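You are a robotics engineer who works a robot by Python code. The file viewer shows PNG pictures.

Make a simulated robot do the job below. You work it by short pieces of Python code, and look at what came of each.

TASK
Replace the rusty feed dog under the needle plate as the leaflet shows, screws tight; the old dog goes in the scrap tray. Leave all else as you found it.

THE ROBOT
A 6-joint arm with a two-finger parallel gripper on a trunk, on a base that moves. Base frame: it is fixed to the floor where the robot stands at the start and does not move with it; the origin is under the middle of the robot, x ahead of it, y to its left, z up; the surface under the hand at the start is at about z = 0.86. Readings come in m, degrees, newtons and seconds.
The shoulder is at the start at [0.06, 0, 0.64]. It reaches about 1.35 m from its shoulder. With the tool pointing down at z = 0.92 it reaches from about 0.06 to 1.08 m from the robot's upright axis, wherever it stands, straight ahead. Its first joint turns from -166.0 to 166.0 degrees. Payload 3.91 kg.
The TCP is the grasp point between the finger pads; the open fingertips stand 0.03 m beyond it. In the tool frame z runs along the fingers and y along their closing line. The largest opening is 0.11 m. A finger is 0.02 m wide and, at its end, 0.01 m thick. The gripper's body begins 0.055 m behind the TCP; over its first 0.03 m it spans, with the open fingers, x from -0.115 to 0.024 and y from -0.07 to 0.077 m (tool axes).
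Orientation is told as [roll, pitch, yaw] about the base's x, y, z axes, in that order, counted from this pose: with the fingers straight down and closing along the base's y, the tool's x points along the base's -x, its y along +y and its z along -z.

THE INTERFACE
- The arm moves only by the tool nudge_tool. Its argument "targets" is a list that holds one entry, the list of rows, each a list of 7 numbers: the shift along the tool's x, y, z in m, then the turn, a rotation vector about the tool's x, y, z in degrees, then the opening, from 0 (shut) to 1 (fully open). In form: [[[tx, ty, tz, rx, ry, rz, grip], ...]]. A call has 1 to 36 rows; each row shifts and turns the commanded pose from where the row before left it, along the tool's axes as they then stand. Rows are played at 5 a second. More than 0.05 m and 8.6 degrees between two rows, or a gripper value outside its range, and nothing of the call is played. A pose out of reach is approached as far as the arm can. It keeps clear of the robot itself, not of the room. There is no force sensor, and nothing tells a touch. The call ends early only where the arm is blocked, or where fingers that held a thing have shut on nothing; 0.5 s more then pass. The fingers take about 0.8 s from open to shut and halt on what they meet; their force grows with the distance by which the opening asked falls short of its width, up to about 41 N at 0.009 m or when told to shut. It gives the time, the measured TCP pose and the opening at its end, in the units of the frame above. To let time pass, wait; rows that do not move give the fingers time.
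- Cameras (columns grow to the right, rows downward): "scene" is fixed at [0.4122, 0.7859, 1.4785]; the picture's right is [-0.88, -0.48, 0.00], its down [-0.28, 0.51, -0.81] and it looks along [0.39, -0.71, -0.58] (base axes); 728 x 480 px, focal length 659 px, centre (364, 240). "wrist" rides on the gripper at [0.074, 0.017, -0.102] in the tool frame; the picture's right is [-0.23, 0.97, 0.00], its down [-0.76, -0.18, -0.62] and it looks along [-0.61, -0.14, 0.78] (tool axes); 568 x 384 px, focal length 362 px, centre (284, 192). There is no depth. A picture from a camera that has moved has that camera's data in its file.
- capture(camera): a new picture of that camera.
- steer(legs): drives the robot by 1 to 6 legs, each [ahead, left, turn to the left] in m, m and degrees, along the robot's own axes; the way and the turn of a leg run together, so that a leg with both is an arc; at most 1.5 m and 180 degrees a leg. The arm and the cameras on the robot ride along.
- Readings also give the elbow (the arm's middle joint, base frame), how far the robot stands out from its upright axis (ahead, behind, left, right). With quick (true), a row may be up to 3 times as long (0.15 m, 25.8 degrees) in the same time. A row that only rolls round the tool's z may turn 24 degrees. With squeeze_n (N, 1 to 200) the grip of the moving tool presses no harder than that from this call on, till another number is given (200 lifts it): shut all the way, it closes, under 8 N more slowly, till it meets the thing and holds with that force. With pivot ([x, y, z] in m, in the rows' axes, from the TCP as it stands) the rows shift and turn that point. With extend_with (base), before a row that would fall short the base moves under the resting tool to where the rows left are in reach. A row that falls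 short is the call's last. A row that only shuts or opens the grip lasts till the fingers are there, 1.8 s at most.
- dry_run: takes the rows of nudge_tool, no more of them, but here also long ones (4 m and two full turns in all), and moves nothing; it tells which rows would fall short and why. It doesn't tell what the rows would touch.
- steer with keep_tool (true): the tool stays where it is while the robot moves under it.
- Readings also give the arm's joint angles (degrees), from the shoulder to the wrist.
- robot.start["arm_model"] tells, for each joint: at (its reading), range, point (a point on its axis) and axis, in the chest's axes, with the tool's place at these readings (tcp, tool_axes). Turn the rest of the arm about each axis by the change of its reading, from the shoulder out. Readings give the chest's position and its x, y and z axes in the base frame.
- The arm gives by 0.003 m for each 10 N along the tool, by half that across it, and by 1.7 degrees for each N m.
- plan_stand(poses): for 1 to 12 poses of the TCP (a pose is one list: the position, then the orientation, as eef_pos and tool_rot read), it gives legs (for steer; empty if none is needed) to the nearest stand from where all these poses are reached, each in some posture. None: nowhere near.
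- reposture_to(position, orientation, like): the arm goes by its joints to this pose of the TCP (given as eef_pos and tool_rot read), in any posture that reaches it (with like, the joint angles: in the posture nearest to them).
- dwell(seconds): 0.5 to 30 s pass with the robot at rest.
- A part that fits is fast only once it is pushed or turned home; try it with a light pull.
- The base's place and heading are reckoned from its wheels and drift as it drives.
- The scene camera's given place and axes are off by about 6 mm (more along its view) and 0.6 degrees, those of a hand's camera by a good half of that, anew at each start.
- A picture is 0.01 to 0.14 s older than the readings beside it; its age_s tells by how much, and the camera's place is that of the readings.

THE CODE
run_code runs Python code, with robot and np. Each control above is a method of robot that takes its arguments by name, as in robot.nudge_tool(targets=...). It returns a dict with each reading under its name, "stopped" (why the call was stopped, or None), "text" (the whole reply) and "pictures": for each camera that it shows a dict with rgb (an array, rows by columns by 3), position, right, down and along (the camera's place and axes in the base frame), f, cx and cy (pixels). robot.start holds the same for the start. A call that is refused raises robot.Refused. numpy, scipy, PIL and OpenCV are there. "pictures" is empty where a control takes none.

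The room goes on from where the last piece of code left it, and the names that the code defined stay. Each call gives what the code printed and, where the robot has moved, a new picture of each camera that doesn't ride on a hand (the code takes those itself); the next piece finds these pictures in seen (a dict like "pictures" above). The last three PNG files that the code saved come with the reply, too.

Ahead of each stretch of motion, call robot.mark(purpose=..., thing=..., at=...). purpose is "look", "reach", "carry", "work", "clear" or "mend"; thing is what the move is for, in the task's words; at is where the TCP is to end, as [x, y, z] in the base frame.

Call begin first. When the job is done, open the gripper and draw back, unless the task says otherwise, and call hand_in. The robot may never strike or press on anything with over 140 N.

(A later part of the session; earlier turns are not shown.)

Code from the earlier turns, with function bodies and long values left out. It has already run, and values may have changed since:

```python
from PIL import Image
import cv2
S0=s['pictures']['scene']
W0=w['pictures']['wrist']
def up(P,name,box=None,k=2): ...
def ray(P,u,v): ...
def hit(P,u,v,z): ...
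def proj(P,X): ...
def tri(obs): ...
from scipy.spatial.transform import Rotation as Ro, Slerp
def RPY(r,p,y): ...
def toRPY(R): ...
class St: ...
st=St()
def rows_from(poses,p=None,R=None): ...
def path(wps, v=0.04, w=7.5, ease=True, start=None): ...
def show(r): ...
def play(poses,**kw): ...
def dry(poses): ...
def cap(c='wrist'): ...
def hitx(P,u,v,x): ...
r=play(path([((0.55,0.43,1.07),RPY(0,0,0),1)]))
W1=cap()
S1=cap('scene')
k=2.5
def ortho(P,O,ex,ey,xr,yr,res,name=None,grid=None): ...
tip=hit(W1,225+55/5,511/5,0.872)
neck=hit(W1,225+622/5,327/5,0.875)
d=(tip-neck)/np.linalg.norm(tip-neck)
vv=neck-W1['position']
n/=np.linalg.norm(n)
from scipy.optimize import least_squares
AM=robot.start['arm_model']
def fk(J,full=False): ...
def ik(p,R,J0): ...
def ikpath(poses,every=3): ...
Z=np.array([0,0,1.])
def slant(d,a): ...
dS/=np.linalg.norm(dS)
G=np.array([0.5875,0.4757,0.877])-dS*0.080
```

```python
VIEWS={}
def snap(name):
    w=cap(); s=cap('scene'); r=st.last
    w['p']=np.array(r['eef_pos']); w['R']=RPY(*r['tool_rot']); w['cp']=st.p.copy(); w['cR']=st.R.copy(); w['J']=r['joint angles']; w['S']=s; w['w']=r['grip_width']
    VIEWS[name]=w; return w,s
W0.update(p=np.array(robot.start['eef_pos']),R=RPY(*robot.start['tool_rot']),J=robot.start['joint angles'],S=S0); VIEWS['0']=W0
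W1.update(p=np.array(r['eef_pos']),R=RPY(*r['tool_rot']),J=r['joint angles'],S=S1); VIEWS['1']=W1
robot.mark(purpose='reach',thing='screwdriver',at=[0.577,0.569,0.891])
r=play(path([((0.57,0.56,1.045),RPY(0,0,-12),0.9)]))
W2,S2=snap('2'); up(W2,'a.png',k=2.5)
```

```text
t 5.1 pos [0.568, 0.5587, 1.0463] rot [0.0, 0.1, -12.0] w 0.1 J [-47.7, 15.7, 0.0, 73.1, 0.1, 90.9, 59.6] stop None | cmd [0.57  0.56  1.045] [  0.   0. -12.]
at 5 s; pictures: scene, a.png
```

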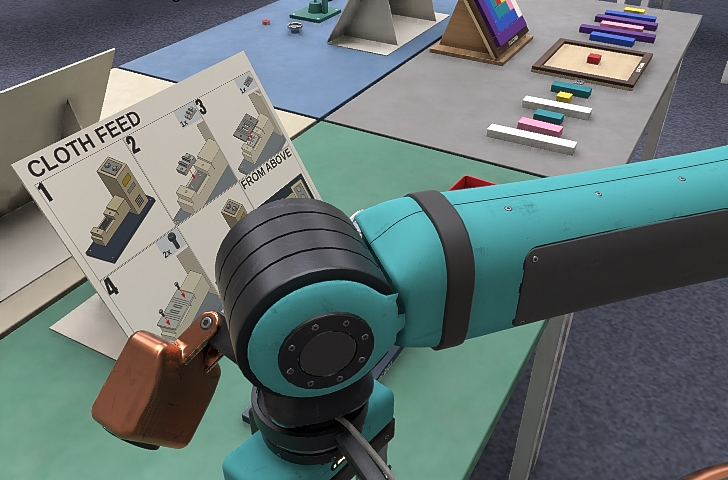

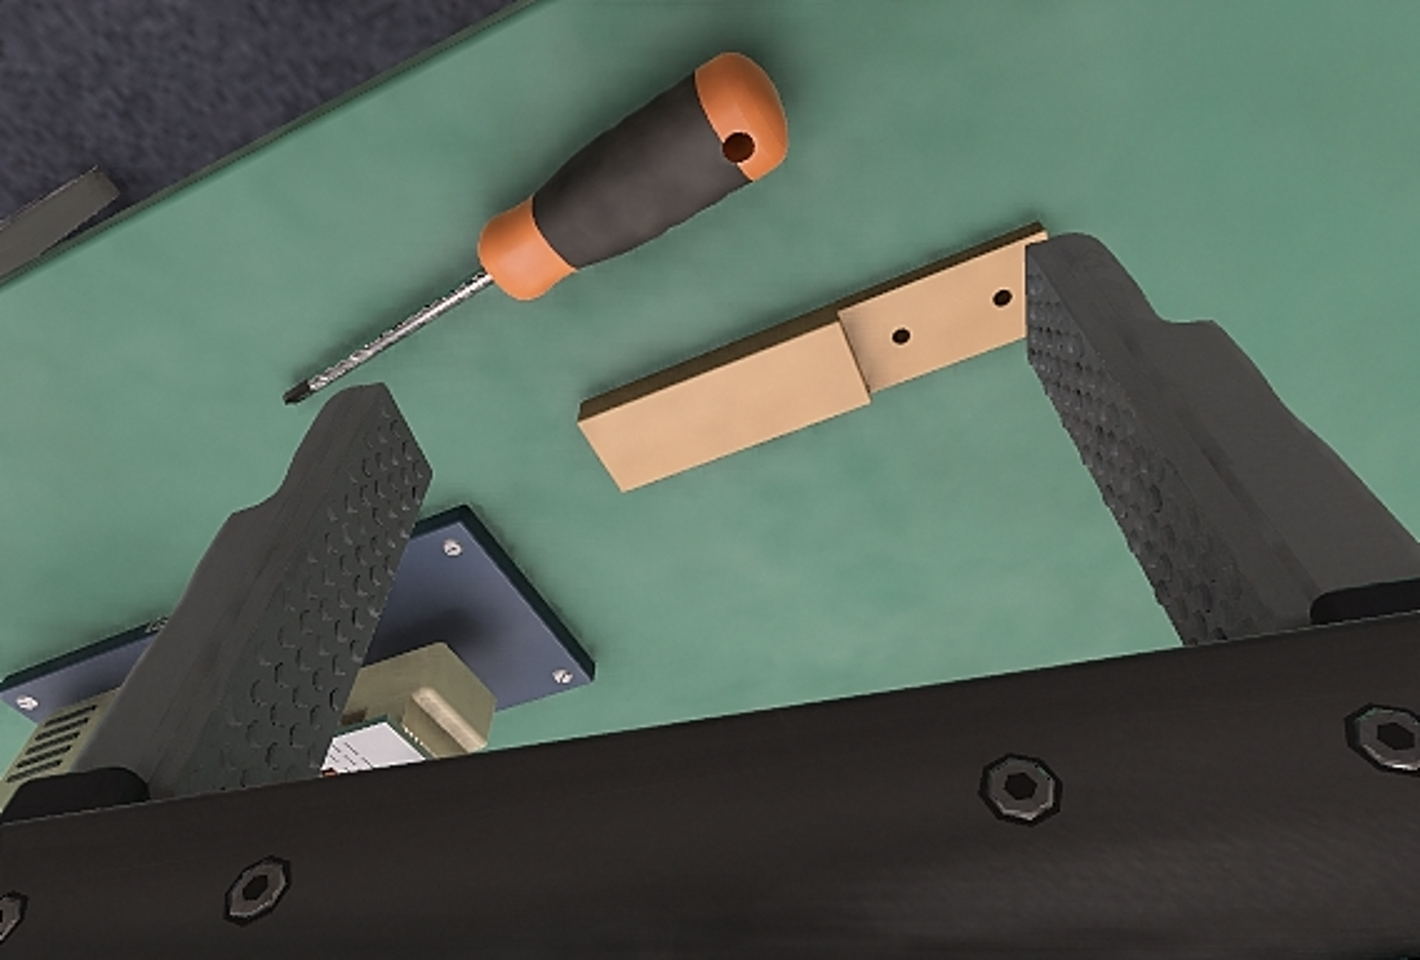

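```python
k=2.5
for n,a,b in [('tip',(590,256),(285,403)),('hole',(1181,87),(738,147)),('h1',(1296,287),(1002,298)),('a',(874,329),(579,421)),('b',(884,410),(623,491)),('bs1',(693,440),(452,548)),('bs2',(736,591),(562,677)),('bs3',(162,535),(27,703))]:
    print(n,tri([(W1,a[0]/k,a[1]/k),(W2,b[0]/k,b[1]/k)]))
Rg=slant(dS,45); pg=G-Rg[:,2]*0.02
ps=path([(pg+Z*0.06,Rg,0.55)]); ikpath(ps,4); dry(ps)
```

```text
tip (array([0.5988, 0.3739, 0.873 ]), [array([0. , 0.1]), array([-0.1, -0.2])])
hole (array([0.5776, 0.5634, 0.8965]), [array([ 0. , -0.4]), array([0.1, 0.3])])
h1 (array([0.6692, 0.6208, 0.8712]), [array([-0. , -0.1]), array([0. , 0.1])])
a (array([0.649 , 0.4685, 0.8765]), [array([0. , 0.3]), array([-0.1, -0.3])])
b (array([0.6842, 0.4679, 0.8783]), [array([-0. , -0.2]), array([0.1, 0.1])])
bs1 (array([0.6804, 0.3916, 0.8793]), [array([-0.1, -0.3]), array([0.1, 0.3])])
bs2 (array([0.7685, 0.3903, 0.8793]), [array([-0. , -0.1]), array([0. , 0.1])])
bs3 (array([0.6763, 0.1551, 0.8815]), [array([-0.1, -0.2]), array([0. , 0.2])])
0 [0.5703 0.5604 1.0411] [-48.  16.   0.  73.  -2.  91.  63.]
4 [0.5726 0.5635 1.0098] [-52.  19.   0.  74. -16.  94.  89.]
8 [0.5749 0.5666 0.9785] [-54.  23.   0.  73. -27. 103. 114.]
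12 [0.577  0.5692 0.9511] [-55.  29.   0.  71. -31. 114. 134.]
every row is in reach
at 5 s; pictures: scene
```

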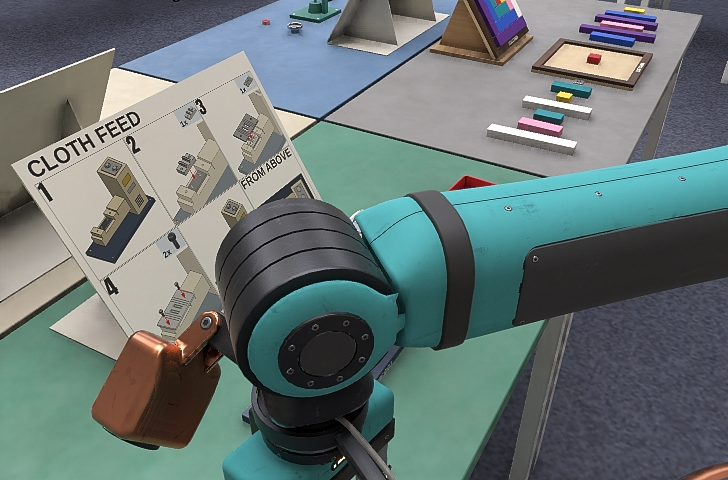

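```python
r=play(path([(pg+Z*0.05+np.array([-0.001,-0.002,0]),Rg,0.55)]))
W3,S3=snap('3'); up(W3,'a.png',k=2.5)
```

```text
t 8.3 pos [0.5759, 0.5659, 0.9419] rot [0.3, -45.0, -83.9] w 0.0621 J [-55.0, 27.7, 0.0, 72.5, -30.7, 113.2, 135.1] stop None | cmd [0.576  0.5672 0.9411] [  0.  -45.  -83.6]
at 8 s; pictures: scene, a.png
```

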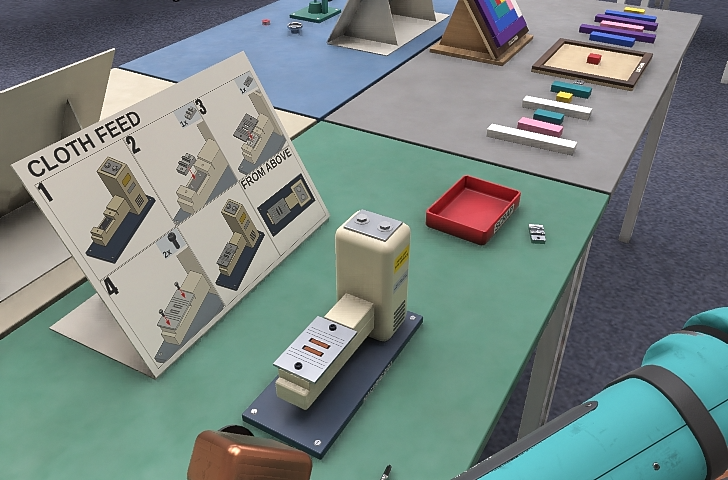

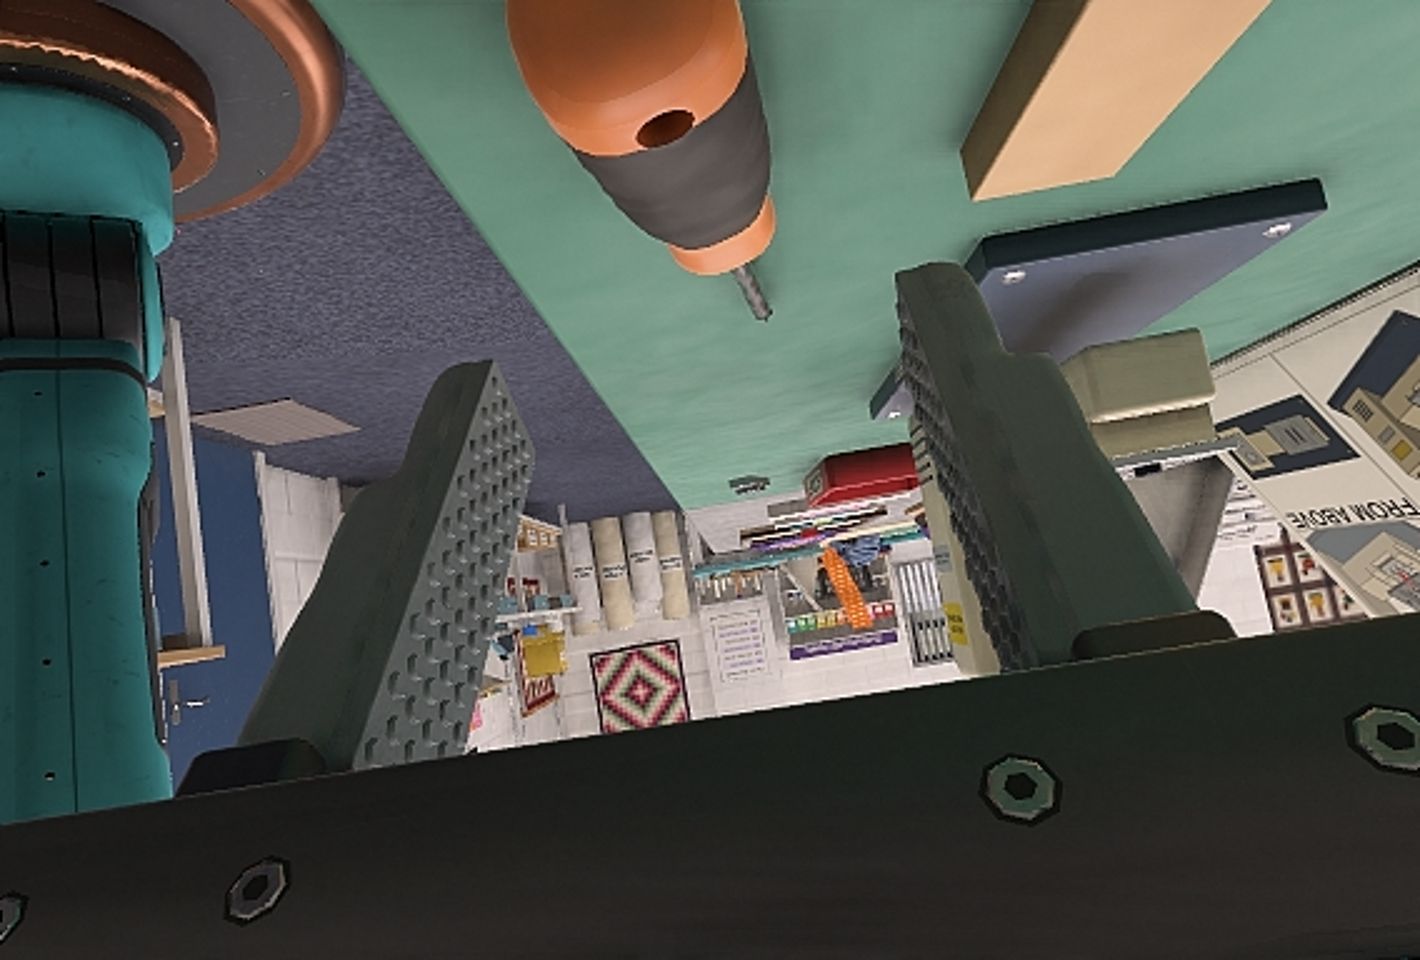

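```python
OBS={}
def add(pt,view,u,v,k=2.5,o=(0,0),sig=0.5): OBS.setdefault(pt,{})[view]=(o[0]+u/k,o[1]+v/k,sig)
for n,a,b,c in [('tip0',(590,256),(285,403),(765,320)),('hole0',(1181,87),(738,147),(665,128)),('h1',(1296,287),(1002,298),None),('ra',(874,329),(579,421),(973,199)),('rb',(884,410),(623,491),(1115,175)),('ra0',(870,314),(580,403),(961,151)),('bs1',(693,440),(452,548),(1013,276)),('bs2',(736,591),(562,677),(1277,231)),('bs3',(162,535),(27,703),(895,414)),('bc1',(713,412),(467,518),(985,256)),('bc2',(762,600),(594,679),(1327,208)),('bc10',(714,398),(469,504),(982,237)),('bc20',None,(595,665),(1321,178))]:
    for v,x in zip('123',(a,b,c)):
        if x: add(n,v,*x)
del OBS['bc1']['3']
add('bs3','0',777,114,2); add('bs4','0',783,295,2)
o=(230,280)
add('bs1','S',526,974,6,o); add('bs2','S',143,787,6,o); add('bs3','S',825,635,2); add('tip0','S',480,415,12,(350,430))
add('bc1','S',547,1043,6,o); add('bc2','S',72,808,6,o); add('bc10','S',546,1078,6,o); add('bc20','S',76,843,6,o)
for n,a,b in [('sA',(410,515),(927,549)),('sB',(616,284),(281,646)),('c1',(510,615),(950,341)),('c2',(259,503),(1080,686)),('c3',(525,214),(296,802)),('c4',(763,308),(92,476))]:
    add(n,'S',*a,6,o); add(n,'1',*b,9,(150,200))
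add('c1','2',388,722); add('sA','3',1149,469,sig=1)
add('dogh','S',538,529,14,(500,200)); add('dogh','0',43,40,2)
# nominal mount
Ms=[(V['R'].T@(V['position']-V['p']),V['R'].T@np.c_[V['right'],V['down'],V['along']]) for V in VIEWS.values()]
for m in Ms: print(m[0])
Mt=np.mean([m[0] for m in Ms],0); MR=Ro.from_matrix([m[1] for m in Ms]).mean().as_matrix()
def camd(P,c,R): 
    Q=dict(P); Q.update(position=c,right=R[:,0],down=R[:,1],along=R[:,2]); return Q
def rv(x): return Ro.from_rotvec(x).as_matrix()
CAL=dict(w=np.zeros(6),s=np.zeros(6),v={})
def toolpose(V,dv=None):
    Rc=Ro.from_matrix(np.c_[V['right'],V['down'],V['along']]).as_matrix(); R=Rc@MR.T; p=V['position']-R@Mt
    if dv is not None: p=p+dv[:3]; R=rv(dv[3:])@R
    return p,R
def WC(V,w=None,dv=None):
    w=CAL['w'] if w is None else w; p,R=toolpose(V,dv); return camd(V,p+R@(Mt+w[:3]),R@rv(w[3:])@MR)
def TC(V,w=None):
    w=CAL['w'] if w is None else w; return camd(V,Mt+w[:3],rv(w[3:])@MR)
SR=Ro.from_matrix(np.c_[S0['right'],S0['down'],S0['along']]).as_matrix()
def SC(P,s=None):
    s=CAL['s'] if s is None else s; return camd(P,S0['position']+s[:3],rv(s[3:])@SR)
def CV(n): return WC(VIEWS[n],dv=CAL['v'].get(n))
PT={}; TOBS={}; TP={}; EXTRA=[]
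def bundle(verbose=True):
    names=[n for n in OBS if len(OBS[n])>=2]; tn=list(TOBS)
    vs=sorted({v for n in names for v in OBS[n] if v!='S'}|{v for n in tn for v in TOBS[n] if v!='W'})
    X0=[PT[n] if n in PT else tri([(SC(S0) if v=='S' else WC(VIEWS[v]),a[0],a[1]) for v,a in OBS[n].items()])[0] for n in names]
    x0=np.r_[CAL['w'],CAL['s'],np.concatenate([CAL['v'].get(v,np.zeros(6)) for v in vs]),np.ravel(X0),np.ravel([TP[n] for n in tn])]
    def un(x):
        dv={v:x[12+6*i:18+6*i] for i,v in enumerate(vs)}; X=x[12+6*len(vs):].reshape(-1,3); return x[:6],x[6:12],dv,dict(zip(names,X)),dict(zip(tn,X[len(names):]))
    def f(x,rep=False):
        w,s,dv,X,T=un(x); cams={v:WC(VIEWS[v],w,dv[v]) for v in vs}; cams['S']=SC(S0,s)
        res=[w[:3]/0.0025,w[3:]/np.radians(0.3),s[:3]/0.006,s[3:]/np.radians(0.5)]
        for v in vs: res+= [dv[v][:3]/0.0005,dv[v][3:]/np.radians(0.07)]
        for n in names:
            for v,a in OBS[n].items():
                e=proj(cams[v],X[n])-a[:2]; res.append(e/a[2])
                if rep and np.abs(e).max()>0.9: print('  res',n,v,e.round(1))
        for n in tn:
            for v,a in TOBS[n].items():
                if v=='W': e=proj(TC(W0,w),T[n])-a[:2]
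                else:
                    p,R=toolpose(VIEWS[v],dv[v]); e=proj(cams['S'],p+R@T[n])-a[:2]
                res.append(e/a[2])
                if rep and np.abs(e).max()>0.9: print('  res',n,v,e.round(1))
        for g in EXTRA: res.append(np.atleast_1d(g(X,T)))
        return np.concatenate(res)
    sol=least_squares(f,x0,x_scale=0.001,loss='soft_l1',f_scale=2,max_nfev=25); f(sol.x,True)
    w,s,dv,X,T=un(sol.x); CAL.update(w=w,s=s); CAL['v'].update(dv); PT.update(X); TP.update(T)
    print('cost',sol.cost,'w',w[:3],np.degrees(w[3:]),'s',s[:3],np.degrees(s[3:]))
    if verbose:
        for n in names: print(n,X[n])
        for n in tn: print('T',n,T[n])
EXTRA.append(lambda X,T: np.array([X['bs1'][2]-X['bs2'][2],X['bs1'][2]-X['bs3'][2],X['c1'][2]-X['c2'][2],X['c1'][2]-X['c3'][2],X['c1'][2]-X['c4'][2],X['sA'][2]-X['sB'][2],X['ra'][2]-X['rb'][2],X['bc10'][2]-X['bc20'][2],X['bc10'][2]-X['ra0'][2]])/0.0004)
bundle()
```

```text
[ 0.0744  0.0178 -0.1011]
[ 0.0737  0.0161 -0.1011]
[ 0.0746  0.0177 -0.1021]
[ 0.075   0.0156 -0.1021]
  res bs3 3 [-0.9  0.3]
  res bc1 2 [-1.4  0.4]
  res bc1 S [-1.2  0.6]
cost 26.057716725550012 w [-0.002   0.0025  0.003 ] [-0.4285 -0.0044  0.0417] s [ 0.0016 -0.0044  0.0028] [-0.2585  0.0263  0.2678]
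tip0 [0.6009 0.3789 0.8694]
hole0 [0.5796 0.5676 0.8948]
h1 [0.6702 0.6245 0.8713]
ra [0.6499 0.4736 0.8765]
rb [0.6855 0.4726 0.8766]
ra0 [0.6499 0.4732 0.8638]
bs1 [0.6827 0.3961 0.8752]
bs2 [0.7705 0.3948 0.8754]
bs3 [0.679  0.1591 0.8752]
bc1 [0.6735 0.4068 0.8722]
bc2 [0.7804 0.4054 0.8741]
bc10 [0.6724 0.4073 0.8639]
bc20 [0.7812 0.405  0.8639]
sA [0.7262 0.3628 0.9433]
sB [0.725  0.2909 0.9433]
c1 [0.6985 0.3733 0.9415]
c2 [0.7537 0.3723 0.9415]
c3 [0.7529 0.2804 0.9415]
c4 [0.6971 0.2815 0.9416]
dogh [ 0.586  -0.1151  0.8714]
at 8 s; pictures: none, as the robot has not moved
```

```python
for n,V in VIEWS.items():
    p,R=toolpose(V); print(n,'cam-derived',p,toRPY(R).round(2),'eef',V['p'],toRPY(V['R']).round(2),'cmd',V.get('cp'),'dv',CAL['v'][n][:3],np.degrees(CAL['v'][n][3:]).round(2))
a=cap();b=cap(); print(a['position'],b['position'],W3['position'],np.abs(a['rgb'].astype(int)-b['rgb']).mean())
tip=PT['tip0']; 
butt=np.array([0.5782,0.575,0.8805])
d=(tip-butt)/np.linalg.norm(tip-butt); ims=[]
for v in '123':
    C=CV(v); n=np.cross(d,tip-C['position']); n/=np.linalg.norm(n); print(n)
    ortho(C,tip,-d,n,(-0.01,0.22),(-0.025,0.025),0.00016,'a.png',0.01); ims.append(np.array(Image.open('a.png')))
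Image.fromarray(np.vstack(ims)).save('a.png')
```

```text
0 cam-derived [0.6363 0.0768 1.0758] [ 0.02  0.01 -0.02] eef [0.6361 0.0758 1.0762] [0.  0.1 0. ] cmd None dv [ 0.     -0.0002  0.0001] [-0.01 -0.   -0.02]
1 cam-derived [0.5489 0.4303 1.0722] [-0.11  0.18 -0.02] eef [0.5483 0.431  1.0728] [-0.1  0.1  0. ] cmd None dv [ 0.0001  0.0002 -0.0003] [0.01 0.01 0.01]
2 cam-derived [0.568  0.5597 1.0468] [  0.03   0.12 -11.96] eef [0.568  0.5587 1.0463] [ -0.    0.1 -12. ] cmd [0.57  0.56  1.045] dv [-0.0003 -0.     -0.0001] [0.02 0.   0.01]
3 cam-derived [0.5746 0.5666 0.9419] [  0.27 -45.01 -83.9 ] eef [0.5759 0.5659 0.9419] [  0.3 -45.  -83.9] cmd [0.576  0.5672 0.9411] dv [0.0001 0.     0.0003] [-0.02 -0.   -0.  ]
[0.5776 0.6921 0.9611] [0.5776 0.6921 0.9611] [0.5776 0.6921 0.9611] 7.609766236306729
[0.9283 0.0872 0.3615]
[0.9576 0.0957 0.2719]
[ 0.9708  0.1241 -0.2052]
at 8 s; pictures: a.png
```

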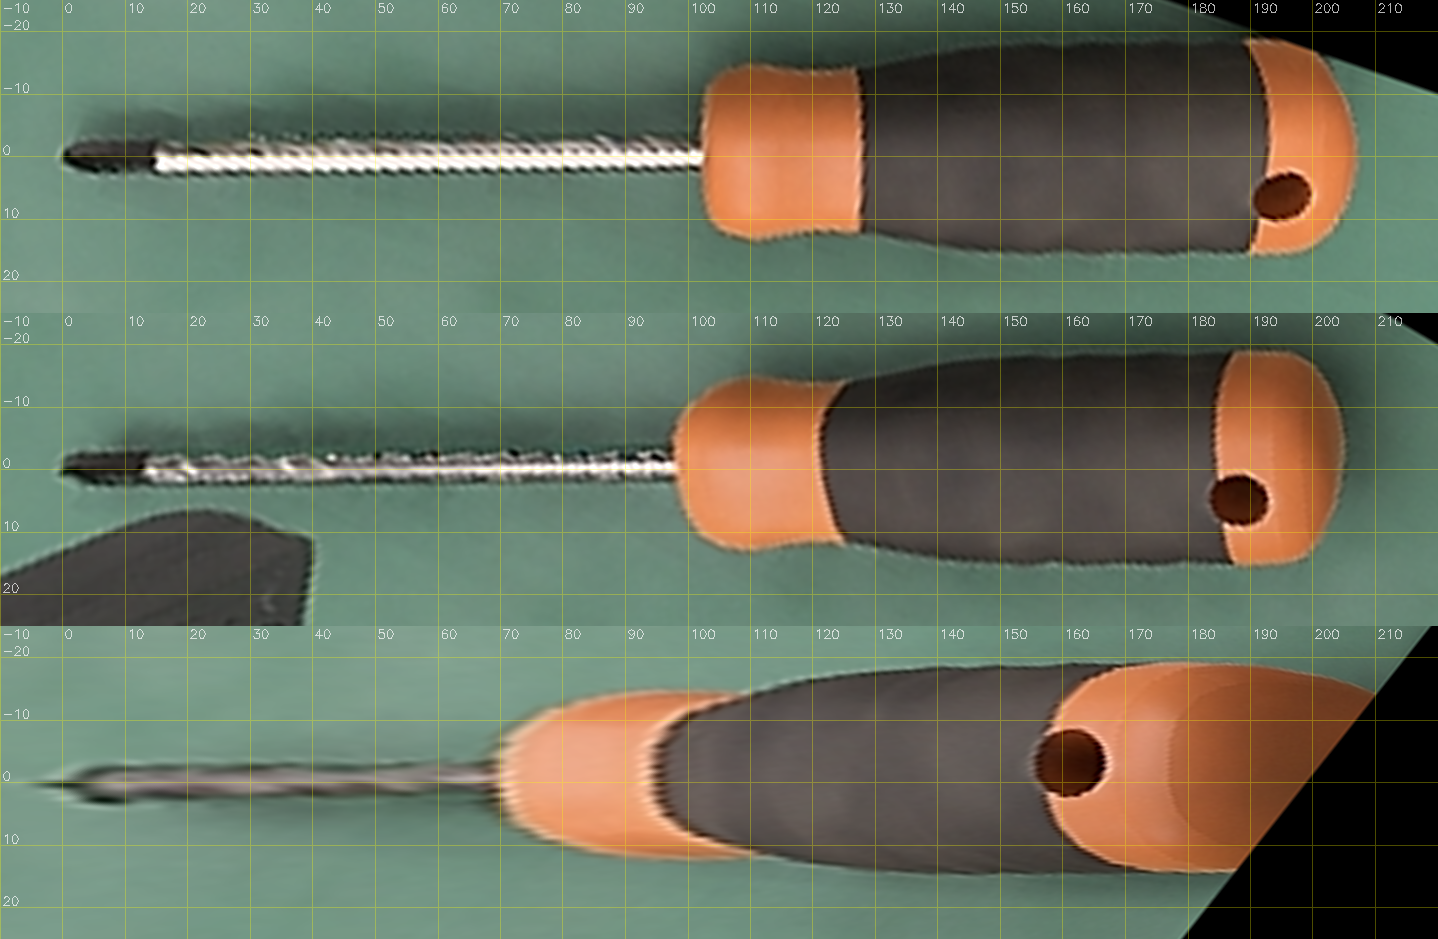

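```python
def cap(c='wrist',n=4):
    Ps=[robot.capture(camera=c)['pictures'][c] for _ in range(n)]
    P=dict(Ps[-1]); P['rgb']=np.clip(np.mean([q['rgb'].astype(float) for q in Ps],0)+0.5,0,255).astype(np.uint8); return P
dS=np.array([0.1267,-0.990,0]); dS/=np.linalg.norm(dS)
G=np.array([0.5784,0.5552,0.8803])
Rg=slant(dS,45); pg=G-Rg[:,2]*0.02
bias=np.array([-0.0012,-0.0006,0.0008])
robot.mark(purpose='reach',thing='screwdriver',at=pg.round(4).tolist())
ps=path([(pg-bias,Rg,0.5)],v=0.02)
r=play(ps+[(pg-bias,Rg,0)])
W4,S4=snap('4'); up(W4,'a.png',k=2.5)
```

```text
t 10.0 pos [0.5793, 0.57, 0.895] rot [-0.1, -45.3, -82.6] w 0.0322 J [-55.0, 28.7, 0.0, 75.9, -30.3, 109.2, 136.6] stop None | cmd [0.5778 0.5698 0.8936] [  0.  -45.  -82.7]
at 10 s; pictures: scene, a.png
```

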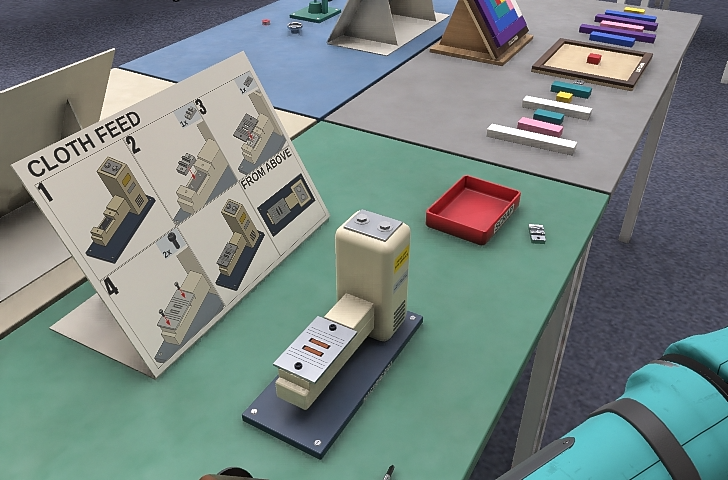

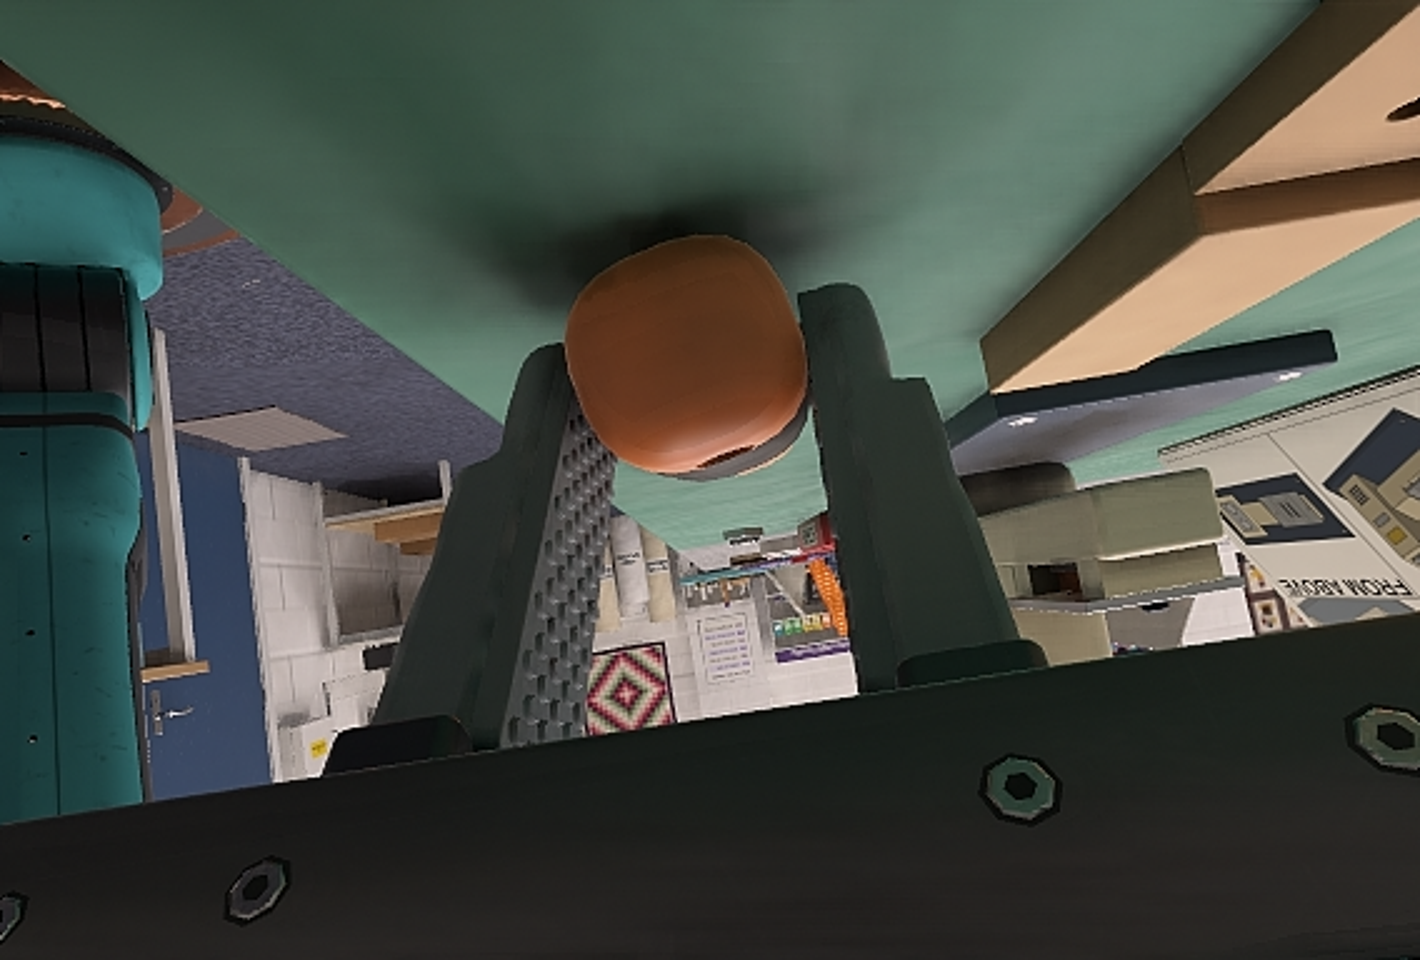

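```python
p4,R4=toolpose(W4); print(p4,toRPY(R4))
tipT=R4.T@(PT['tip0']-p4); GT=R4.T@(G-p4); tipT[1]=GT[1]=0
axT=(tipT-GT)/np.linalg.norm(tipT-GT); rel=np.degrees(np.arctan2(-axT[0],axT[2])); print(tipT,GT,rel)
ZT=0.864
def via(poses,T): return [(p-R@T,R,g) for p,R,g in poses]
def pathT(T,wps,**kw): return via(path(wps,start=(st.p+st.R@T,st.R,st.g),**kw),T)
Rv=RPY(0,rel,-98); print(Rv@axT)
foot=np.array([0.595,0.355,ZT])
t0=st.p+st.R@tipT
ps=pathT(tipT,[(t0+Z*0.012,RPY(0,-38,-83),0),(foot+Z*0.012,RPY(0,rel-8,-97),0),(foot+Z*0.003,Rv,0)])
ikpath(ps); dry(ps)
robot.mark(purpose='carry',thing='screwdriver',at=ps[-1][0].round(4).tolist())
r=play(ps)
W5,S5=snap('5'); up(W5,'a.png',k=2); up(S5,'b.png',(260,200,540,480),4)
```

```text
[0.5767 0.5689 0.8944] [ -0.215  -45.1641 -82.7569]
[-0.1173  0.      0.1534] [0.0003 0.     0.0197] 41.3389275920516
[-0.  0. -1.]
0 [0.5786 0.5679 0.912 ] [-54.  28.   0.  75. -28. 108. 136.]
3 [0.587  0.5354 0.9836] [-49.  20.   0.  75. -15.  98. 136.]
6 [0.5937 0.4786 1.0347] [-42.  11.   0.  81.  -0.  85. 133.]
9 [0.5968 0.4055 1.0639] [-32.   2.   0.  90.  19.  73. 123.]
12 [0.5932 0.3419 1.0597] [-22.  -4.   0. 101.  39.  65. 109.]
every row is in reach
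t 13.2 pos [0.5935, 0.3414, 1.0629] rot [0.0, 41.2, -98.1] w 0.0322 J [-22.1, -4.2, 0.0, 100.8, 38.7, 65.4, 109.2] stop None | cmd [0.5932 0.3419 1.0597] [  0.   41.3 -98. ]
at 13 s; pictures: scene, a.png, b.png
```

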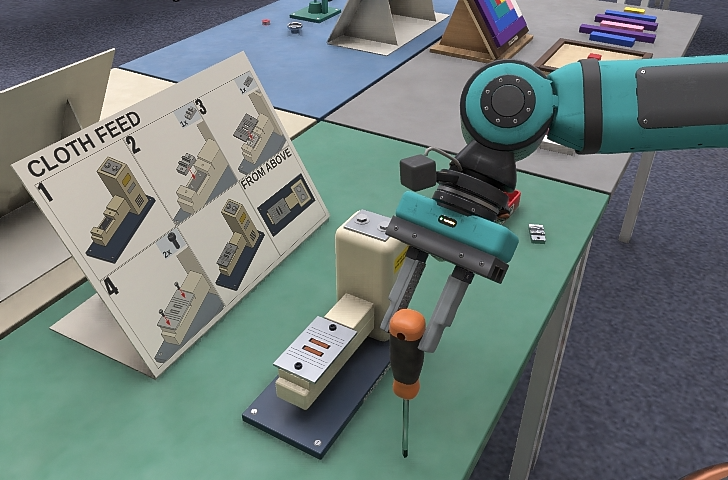

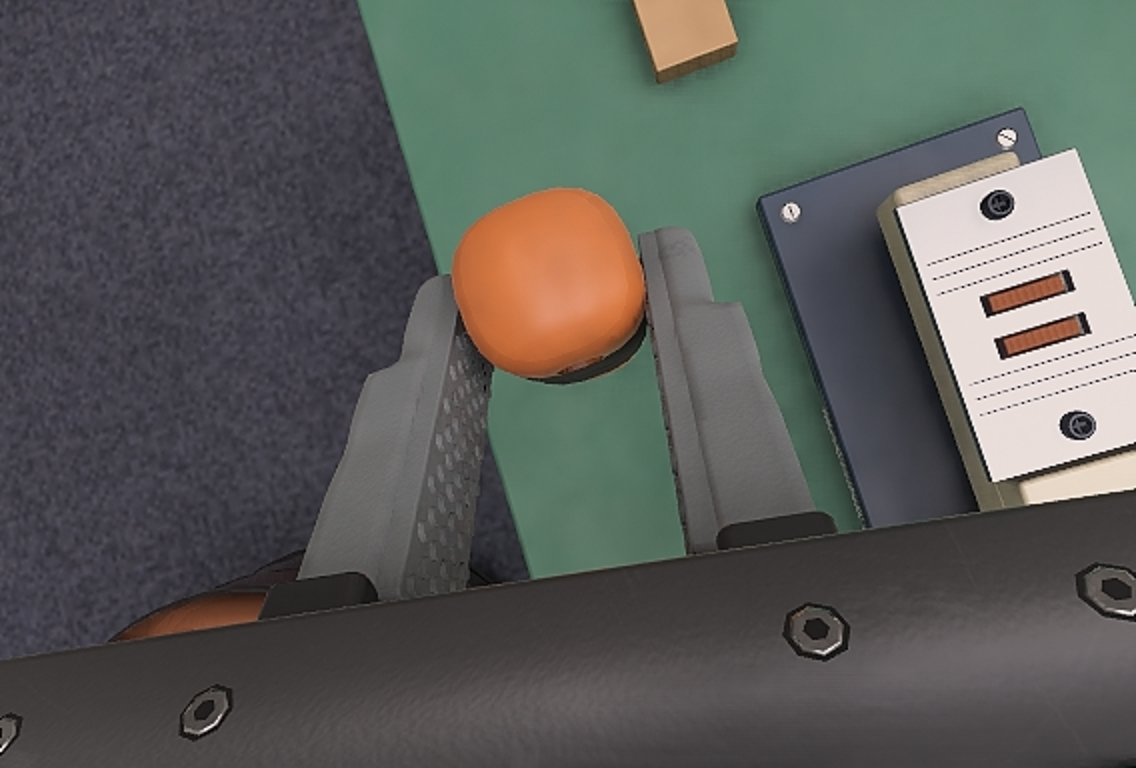

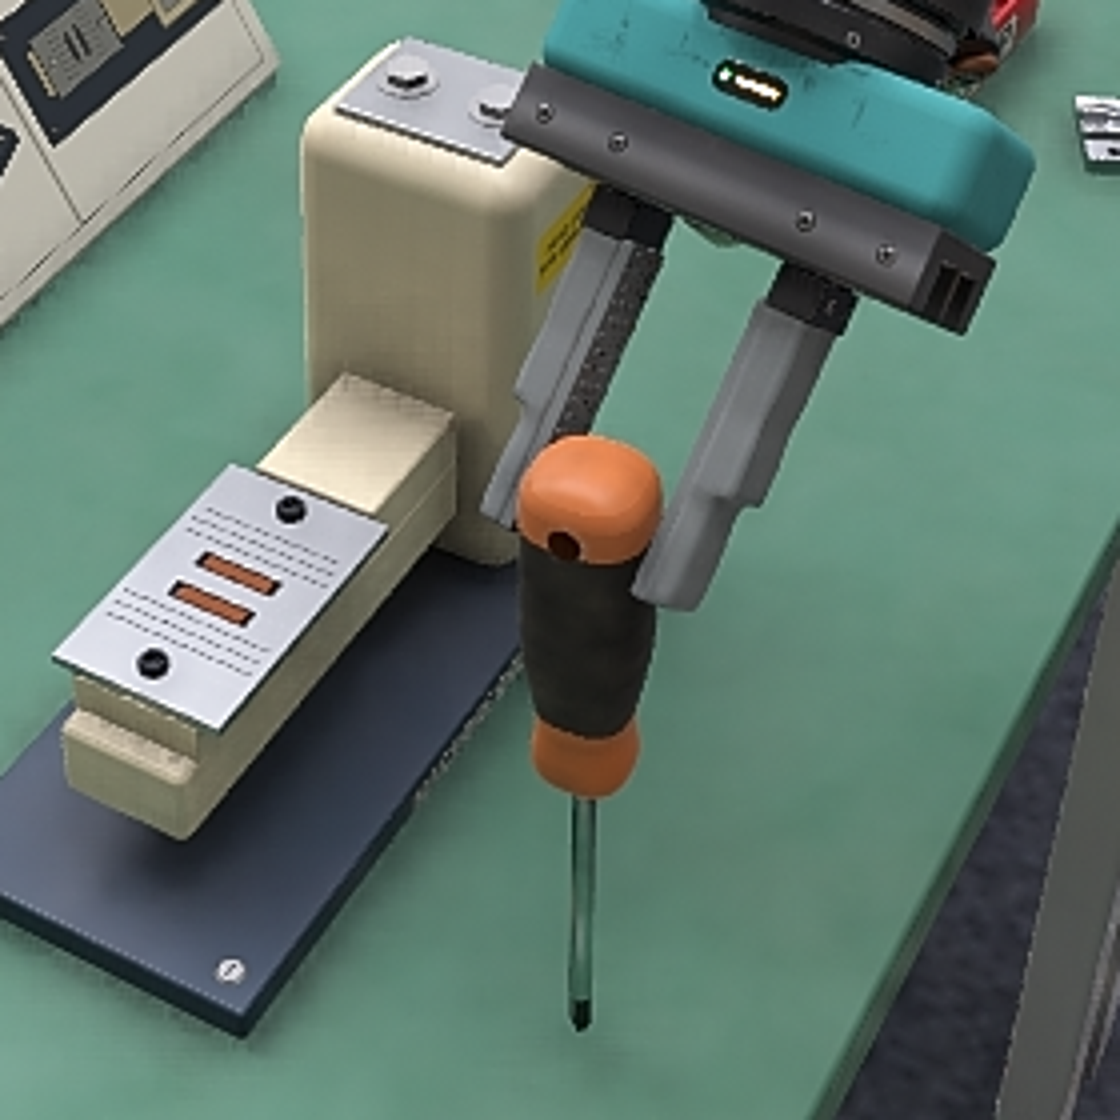

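```python
W5b=cap(n=12); W5['rgb']=W5b['rgb']
up(W5,'a.png',(370,40,568,260),6)
def tiles(items,name,h=12,k=20,cols=4):
    ims=[]
    for P,u,v in items:
        rgb=P['rgb'] if isinstance(P,dict) else P
        M=np.array([[k,0,-(u-0.5)*k+h*k-0.5],[0,k,-(v-0.5)*k+h*k-0.5]],float)
        im=cv2.warpAffine(rgb,M,(2*h*k,2*h*k),flags=cv2.INTER_CUBIC); c=h*k
        for a,b in (((c,0),(c,12)),((c,2*c-12),(c,2*c)),((0,c),(12,c)),((2*c-12,c),(2*c,c))): cv2.line(im,a,b,(255,0,0),1)
        cv2.circle(im,(c,c),2,(255,0,0),-1); ims.append(im)
    cols=min(cols,len(ims))
    while len(ims)%cols: ims.append(np.zeros_like(ims[0]))
    Image.fromarray(np.vstack([np.hstack(ims[i:i+cols]) for i in range(0,len(ims),cols)])).save(name)
def gam(P,g=0.55): Q=dict(P); Q['rgb']=(255*(P['rgb']/255.)**g).astype(np.uint8); return Q
C=WC(W5)
ims=[ortho(gam(C),PT[n],(0,-1,0),(-1,0,0),(-0.008,0.008),(-0.008,0.008),0.000035) for n in ('sA','sB')]
Image.fromarray(np.hstack(ims)).save('b.png')
gs=[(260+545/4,200+112/4),(260+617/4,200+142/4),(260+806/4,200+219/4),(260+886/4,200+253/4)]
gw=[(558,295),(408,315.5),(103,356)]
tiles([(gam(S5),*g) for g in gs]+[(gam(W5),*g) for g in gw],'c.png',h=20,k=8)
p5,R5=toolpose(W5); print(p5,proj(SC(S5),p5+R5@tipT),(260+581/4,200+1032/4))
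```

```text
[0.594  0.342  1.0602] [404.8401 450.8481] (405.25, 458.0)
at 13 s; pictures: a.png, b.png, c.png
```

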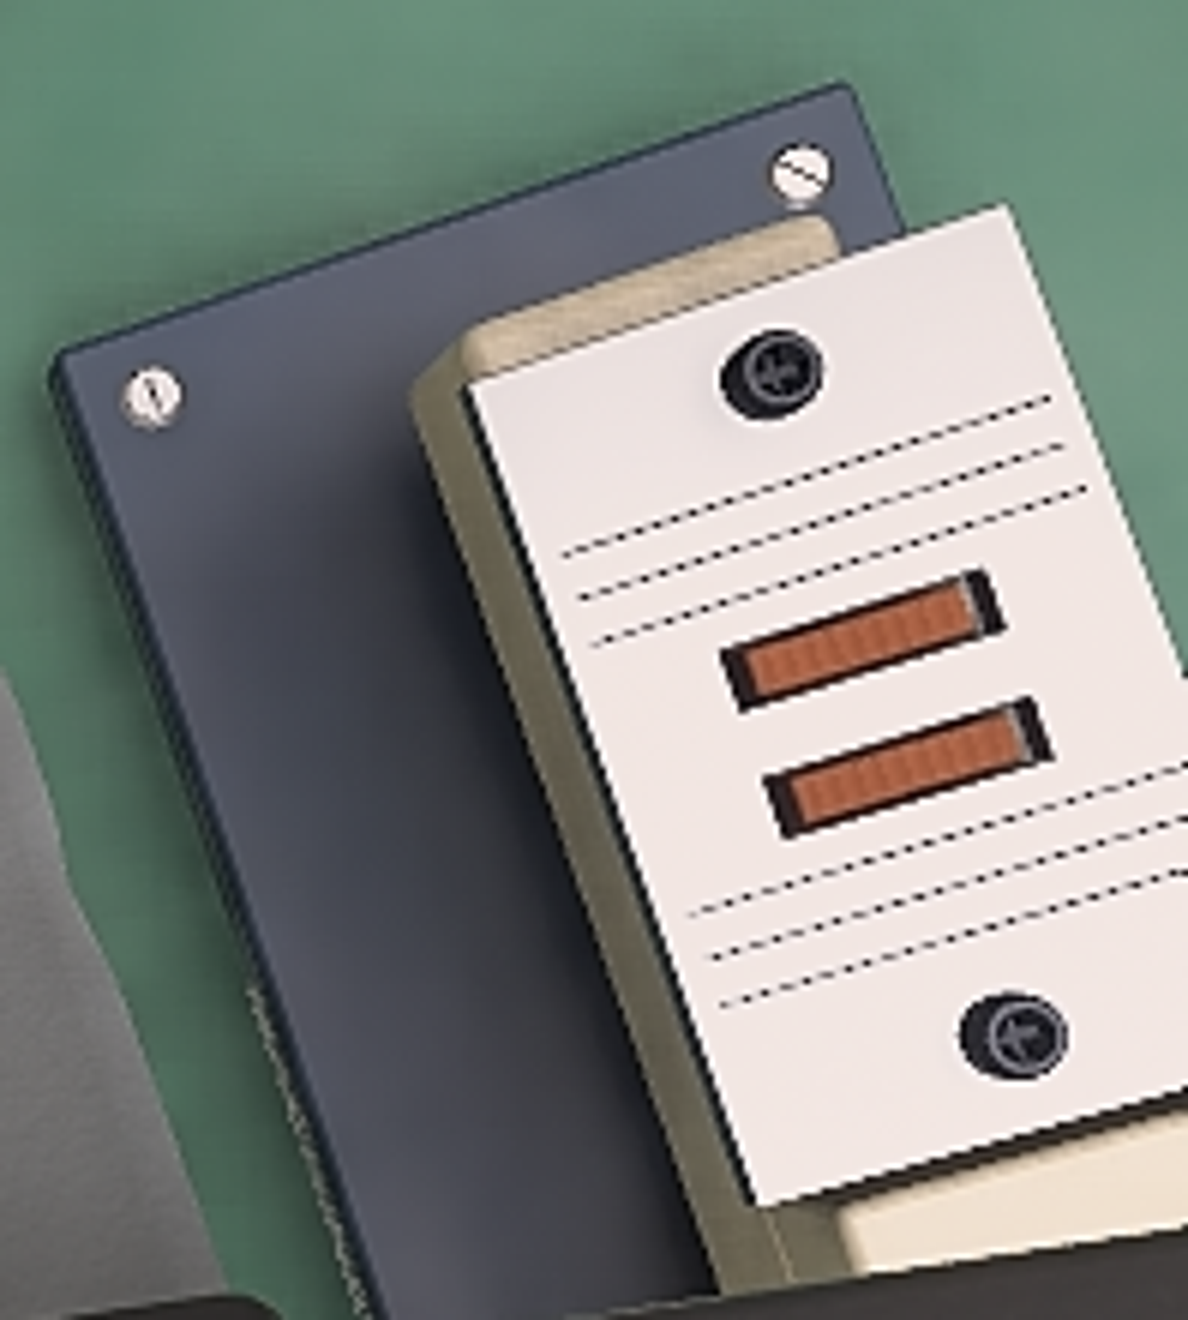

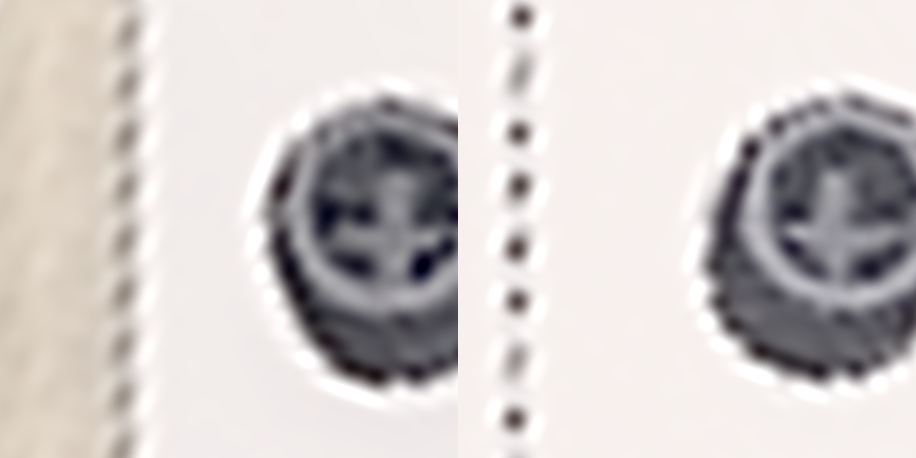

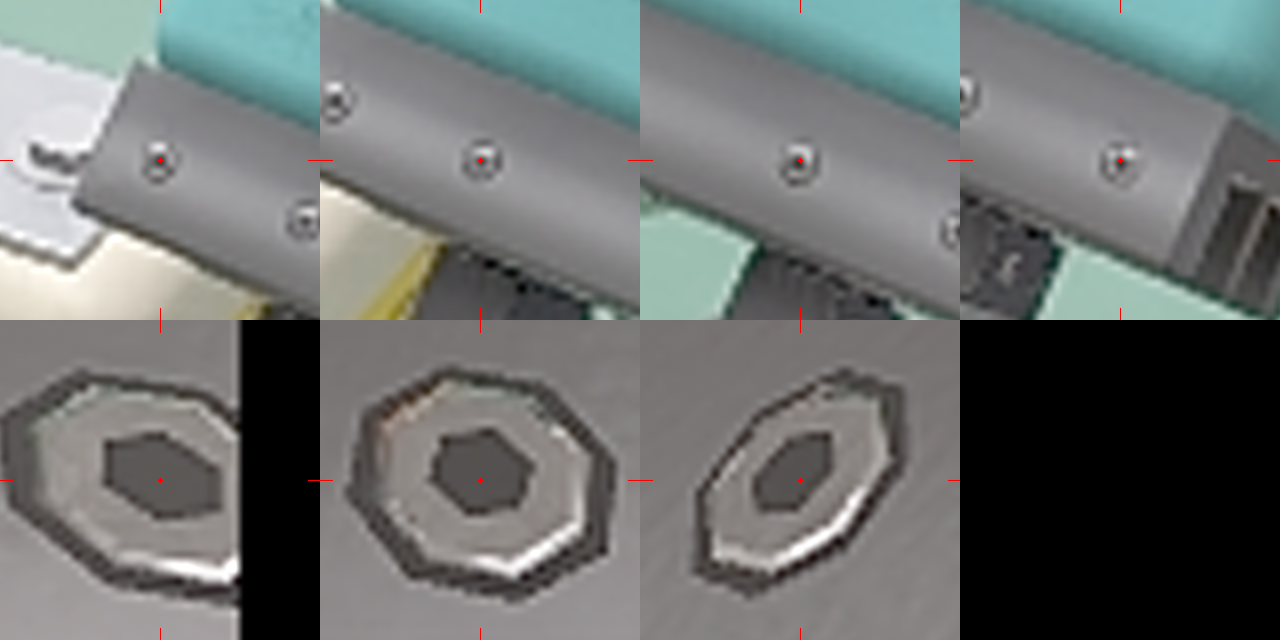

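```python
o=(370,40)
for n,a in dict(bs1=(153,394),bs2=(801,172),c1=(470,385),c2=(1006,203),c4=(757,1206),sA=(772,374),sB=(1013,1036)).items(): add(n,'5',*a,6,o)
add('ra','5',657,72,2); add('rb','5',738,40,2); add('ra0','5',659,84,2)
for n,a,b,c in [('sl1',(720,650),(653,491),(556,463)),('sl2',(987,567),(731,648),(431,408)),('sl3',(1055,759),(553,678),(486,345)),('sl4',(785,839),(468,517),(603,395))]:
    add(n,'5',*a,6,o); add(n,'1',*b,9,(150,200),sig=0.7); add(n,'S',*c,6,(230,280),sig=0.7)
for n,a in dict(ra=(989,392),ra0=(980,342),bs1=(1022,421),bs2=(1290,376),bc20=(1331,330),bc2=(1337,359)).items(): add(n,'4',*a)
add('rc','4',1200,233); add('rc','2',837,321)
OBS['sA'].pop('3'); OBS.pop('bc1')
def toolpose(V,dv=None):
    Rc=Ro.from_matrix(np.c_[V['right'],V['down'],V['along']]).as_matrix(); R=Rc@MR.T; p=V['position']-R@Mt
    p=p*(1-WE)+V['p']*WE
    if dv is not None: p=p+dv[:3]; R=rv(dv[3:])@R
    return p,R
WE=0.0
gw=[(558.3,294.4),(408.1,314.5),(102.2,355.1)]
for i,g in enumerate(gs):
    TOBS['g%d'%i]={'5':(g[0],g[1]+0.1,0.4)}
    if i<3: TOBS['g%d'%i]['W']=(*gw[i],0.4)
    TP['g%d'%i]=np.array([0.024,[0.05,0.028,-0.028,-0.05][i],-0.065])
FW={'f1':(0.11,(353,389),(1060,237)),'f3':(0.0621,(491,360),(896,272))}
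for n,(w_,a,b) in FW.items():
    TOBS[n+'l']={'W':(a[0]/2.5,a[1]/2.5,0.6)}; TOBS[n+'r']={'W':(b[0]/2.5,b[1]/2.5,0.6)}
    TP[n+'l']=np.array([0.01,-w_/2,0.03]); TP[n+'r']=np.array([0.01,w_/2,0.03])
mir=np.array([1,-1,1])
def ex2(X,T):
    r=[(T['g0']-T['g3']*mir)/0.0001,(T['g1']-T['g2']*mir)/0.0001,(T['g0']-T['g1'])[[0,2]]/0.0001,(T['f1l']-T['f3l'])[[0,2]]/0.0001]
    for n,(w_,a,b) in FW.items(): r+=[(T[n+'l']-T[n+'r']*mir)/0.0002,(T[n+'r']-[0.01,w_/2,0.03])/[0.001,0.0005,0.001]]
    return np.concatenate(r)
EXTRA[1:]=[ex2]
bundle()
for n,V in VIEWS.items():
    p,R=toolpose(V); print(n,'eef-cam',(V['p']-p)*1000,'cmd-cam',(V.get('cp',p)-p)*1000,'dv',CAL['v'][n][:3]*1000,np.degrees(CAL['v'][n][3:]).round(2))
p5,R5=toolpose(W5,CAL['v']['5']);p4,R4=toolpose(W4,CAL['v']['4']); tipT=R4.T@(PT['tip0']-p4); print(tipT); tipT[1]=0
print(p5+R5@tipT,proj(SC(S5),p5+R5@tipT),(260+581/4,200+1032/4))
```

```text
res sl1 S [-1.3 -0.7]
cost 39.55331394869708 w [-0.0004  0.001   0.0071] [-0.3715 -0.0345  0.0783] s [ 0.0013 -0.0058 -0.0025] [-0.364   0.1153  0.2496]
tip0 [0.5992 0.3771 0.8655]
hole0 [0.578  0.5658 0.8907]
h1 [0.6688 0.6228 0.8667]
ra [0.6482 0.4714 0.8724]
rb [0.6838 0.4709 0.8726]
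ra0 [0.6484 0.4713 0.8598]
bs1 [0.6808 0.3945 0.8713]
bs2 [0.7689 0.3933 0.8714]
bs3 [0.6773 0.1572 0.8713]
bc2 [0.7786 0.4034 0.8699]
bc10 [0.6707 0.4055 0.86  ]
bc20 [0.7792 0.4032 0.86  ]
sA [0.7243 0.3612 0.9394]
sB [0.7232 0.2893 0.9394]
c1 [0.6969 0.3712 0.9373]
c2 [0.7522 0.3704 0.9373]
c3 [0.7513 0.2785 0.9373]
c4 [0.6952 0.2798 0.9374]
dogh [ 0.5843 -0.1163  0.8685]
sl1 [0.7103 0.3357 0.9382]
sl2 [0.7375 0.3352 0.9378]
sl3 [0.7375 0.3144 0.9371]
sl4 [0.7104 0.315  0.9372]
rc [0.6498 0.5702 0.8724]
T g0 [ 0.0235  0.0456 -0.0641]
T g1 [ 0.0235  0.025  -0.0641]
T g2 [ 0.0235 -0.025  -0.064 ]
T g3 [ 0.0235 -0.0456 -0.0641]
T f1l [ 0.0097 -0.0555  0.0291]
T f1r [0.0098 0.0555 0.0292]
T f3l [ 0.0097 -0.0319  0.0291]
T f3r [0.0098 0.0318 0.0292]
0 eef-cam [-0.1921 -0.9973  0.4059] cmd-cam [0. 0. 0.] dv [-0.0856 -0.1372  0.0478] [-0.01  0.01 -0.02]
1 eef-cam [-0.5944  0.7489  0.5823] cmd-cam [0. 0. 0.] dv [ 0.0766  0.2459 -0.5443] [0.02 0.03 0.02]
2 eef-cam [-0.019  -1.0145 -0.4526] cmd-cam [ 1.981   0.2855 -1.7526] dv [-0.0661 -0.2611 -0.2548] [0.03 0.01 0.02]
3 eef-cam [ 1.326  -0.6583  0.0464] cmd-cam [ 1.382   0.6915 -0.7115] dv [0.0454 0.122  0.1849] [-0.02  0.01  0.01]
4 eef-cam [2.5707 1.1369 0.6091] cmd-cam [ 1.0754  0.9646 -0.7487] dv [1.115  0.2712 0.2496] [-0.02 -0.04  0.02]
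5 eef-cam [-0.488  -0.6082  2.6682] cmd-cam [-0.8285 -0.1046 -0.5778] dv [-1.0499 -0.2009  0.2805] [-0.    0.06  0.01]
[-0.1155 -0.0025  0.1576]
[0.595  0.3582 0.8658] [401.8455 453.1336] (405.25, 458.0)
at 13 s; pictures: none, as the robot has not moved
```

```python
ZT=0.860
GT=np.array([0.0,0,0.023])
g0=st.p+st.R@GT
ft=hit(SC(S5),405.25,458,0.863); print(g0,ft)
robot.mark(purpose='work',thing='screwdriver',at=[0.595,0.357,1.04])
ps=pathT(GT,[(g0-Z*0.007,None,0)],v=0.004,ease=False)
g1=g0-Z*0.007
ps+=via(path([(g1-Z*0.006,RPY(0,21,-98),0)],start=(g1,st.R,0),w=4.2,ease=False),GT)
r=play(ps,squeeze_n=4)
W6,S6=snap('6'); up(W6,'a.png',k=2); up(S6,'b.png',(260,200,540,480),4)
```

```text
[0.5953 0.3569 1.0424] [0.5898 0.3601 0.863 ]
t 15.2 pos [0.5931, 0.3476, 1.0576] rot [0.0, 21.2, -98.1] w 0.0332 J [-27.7, -0.7, 0.0, 93.7, 17.7, 74.8, 122.9] stop None | cmd [0.5941 0.3488 1.0509] [  0.  21. -98.]
at 15 s; pictures: scene, a.png, b.png
```

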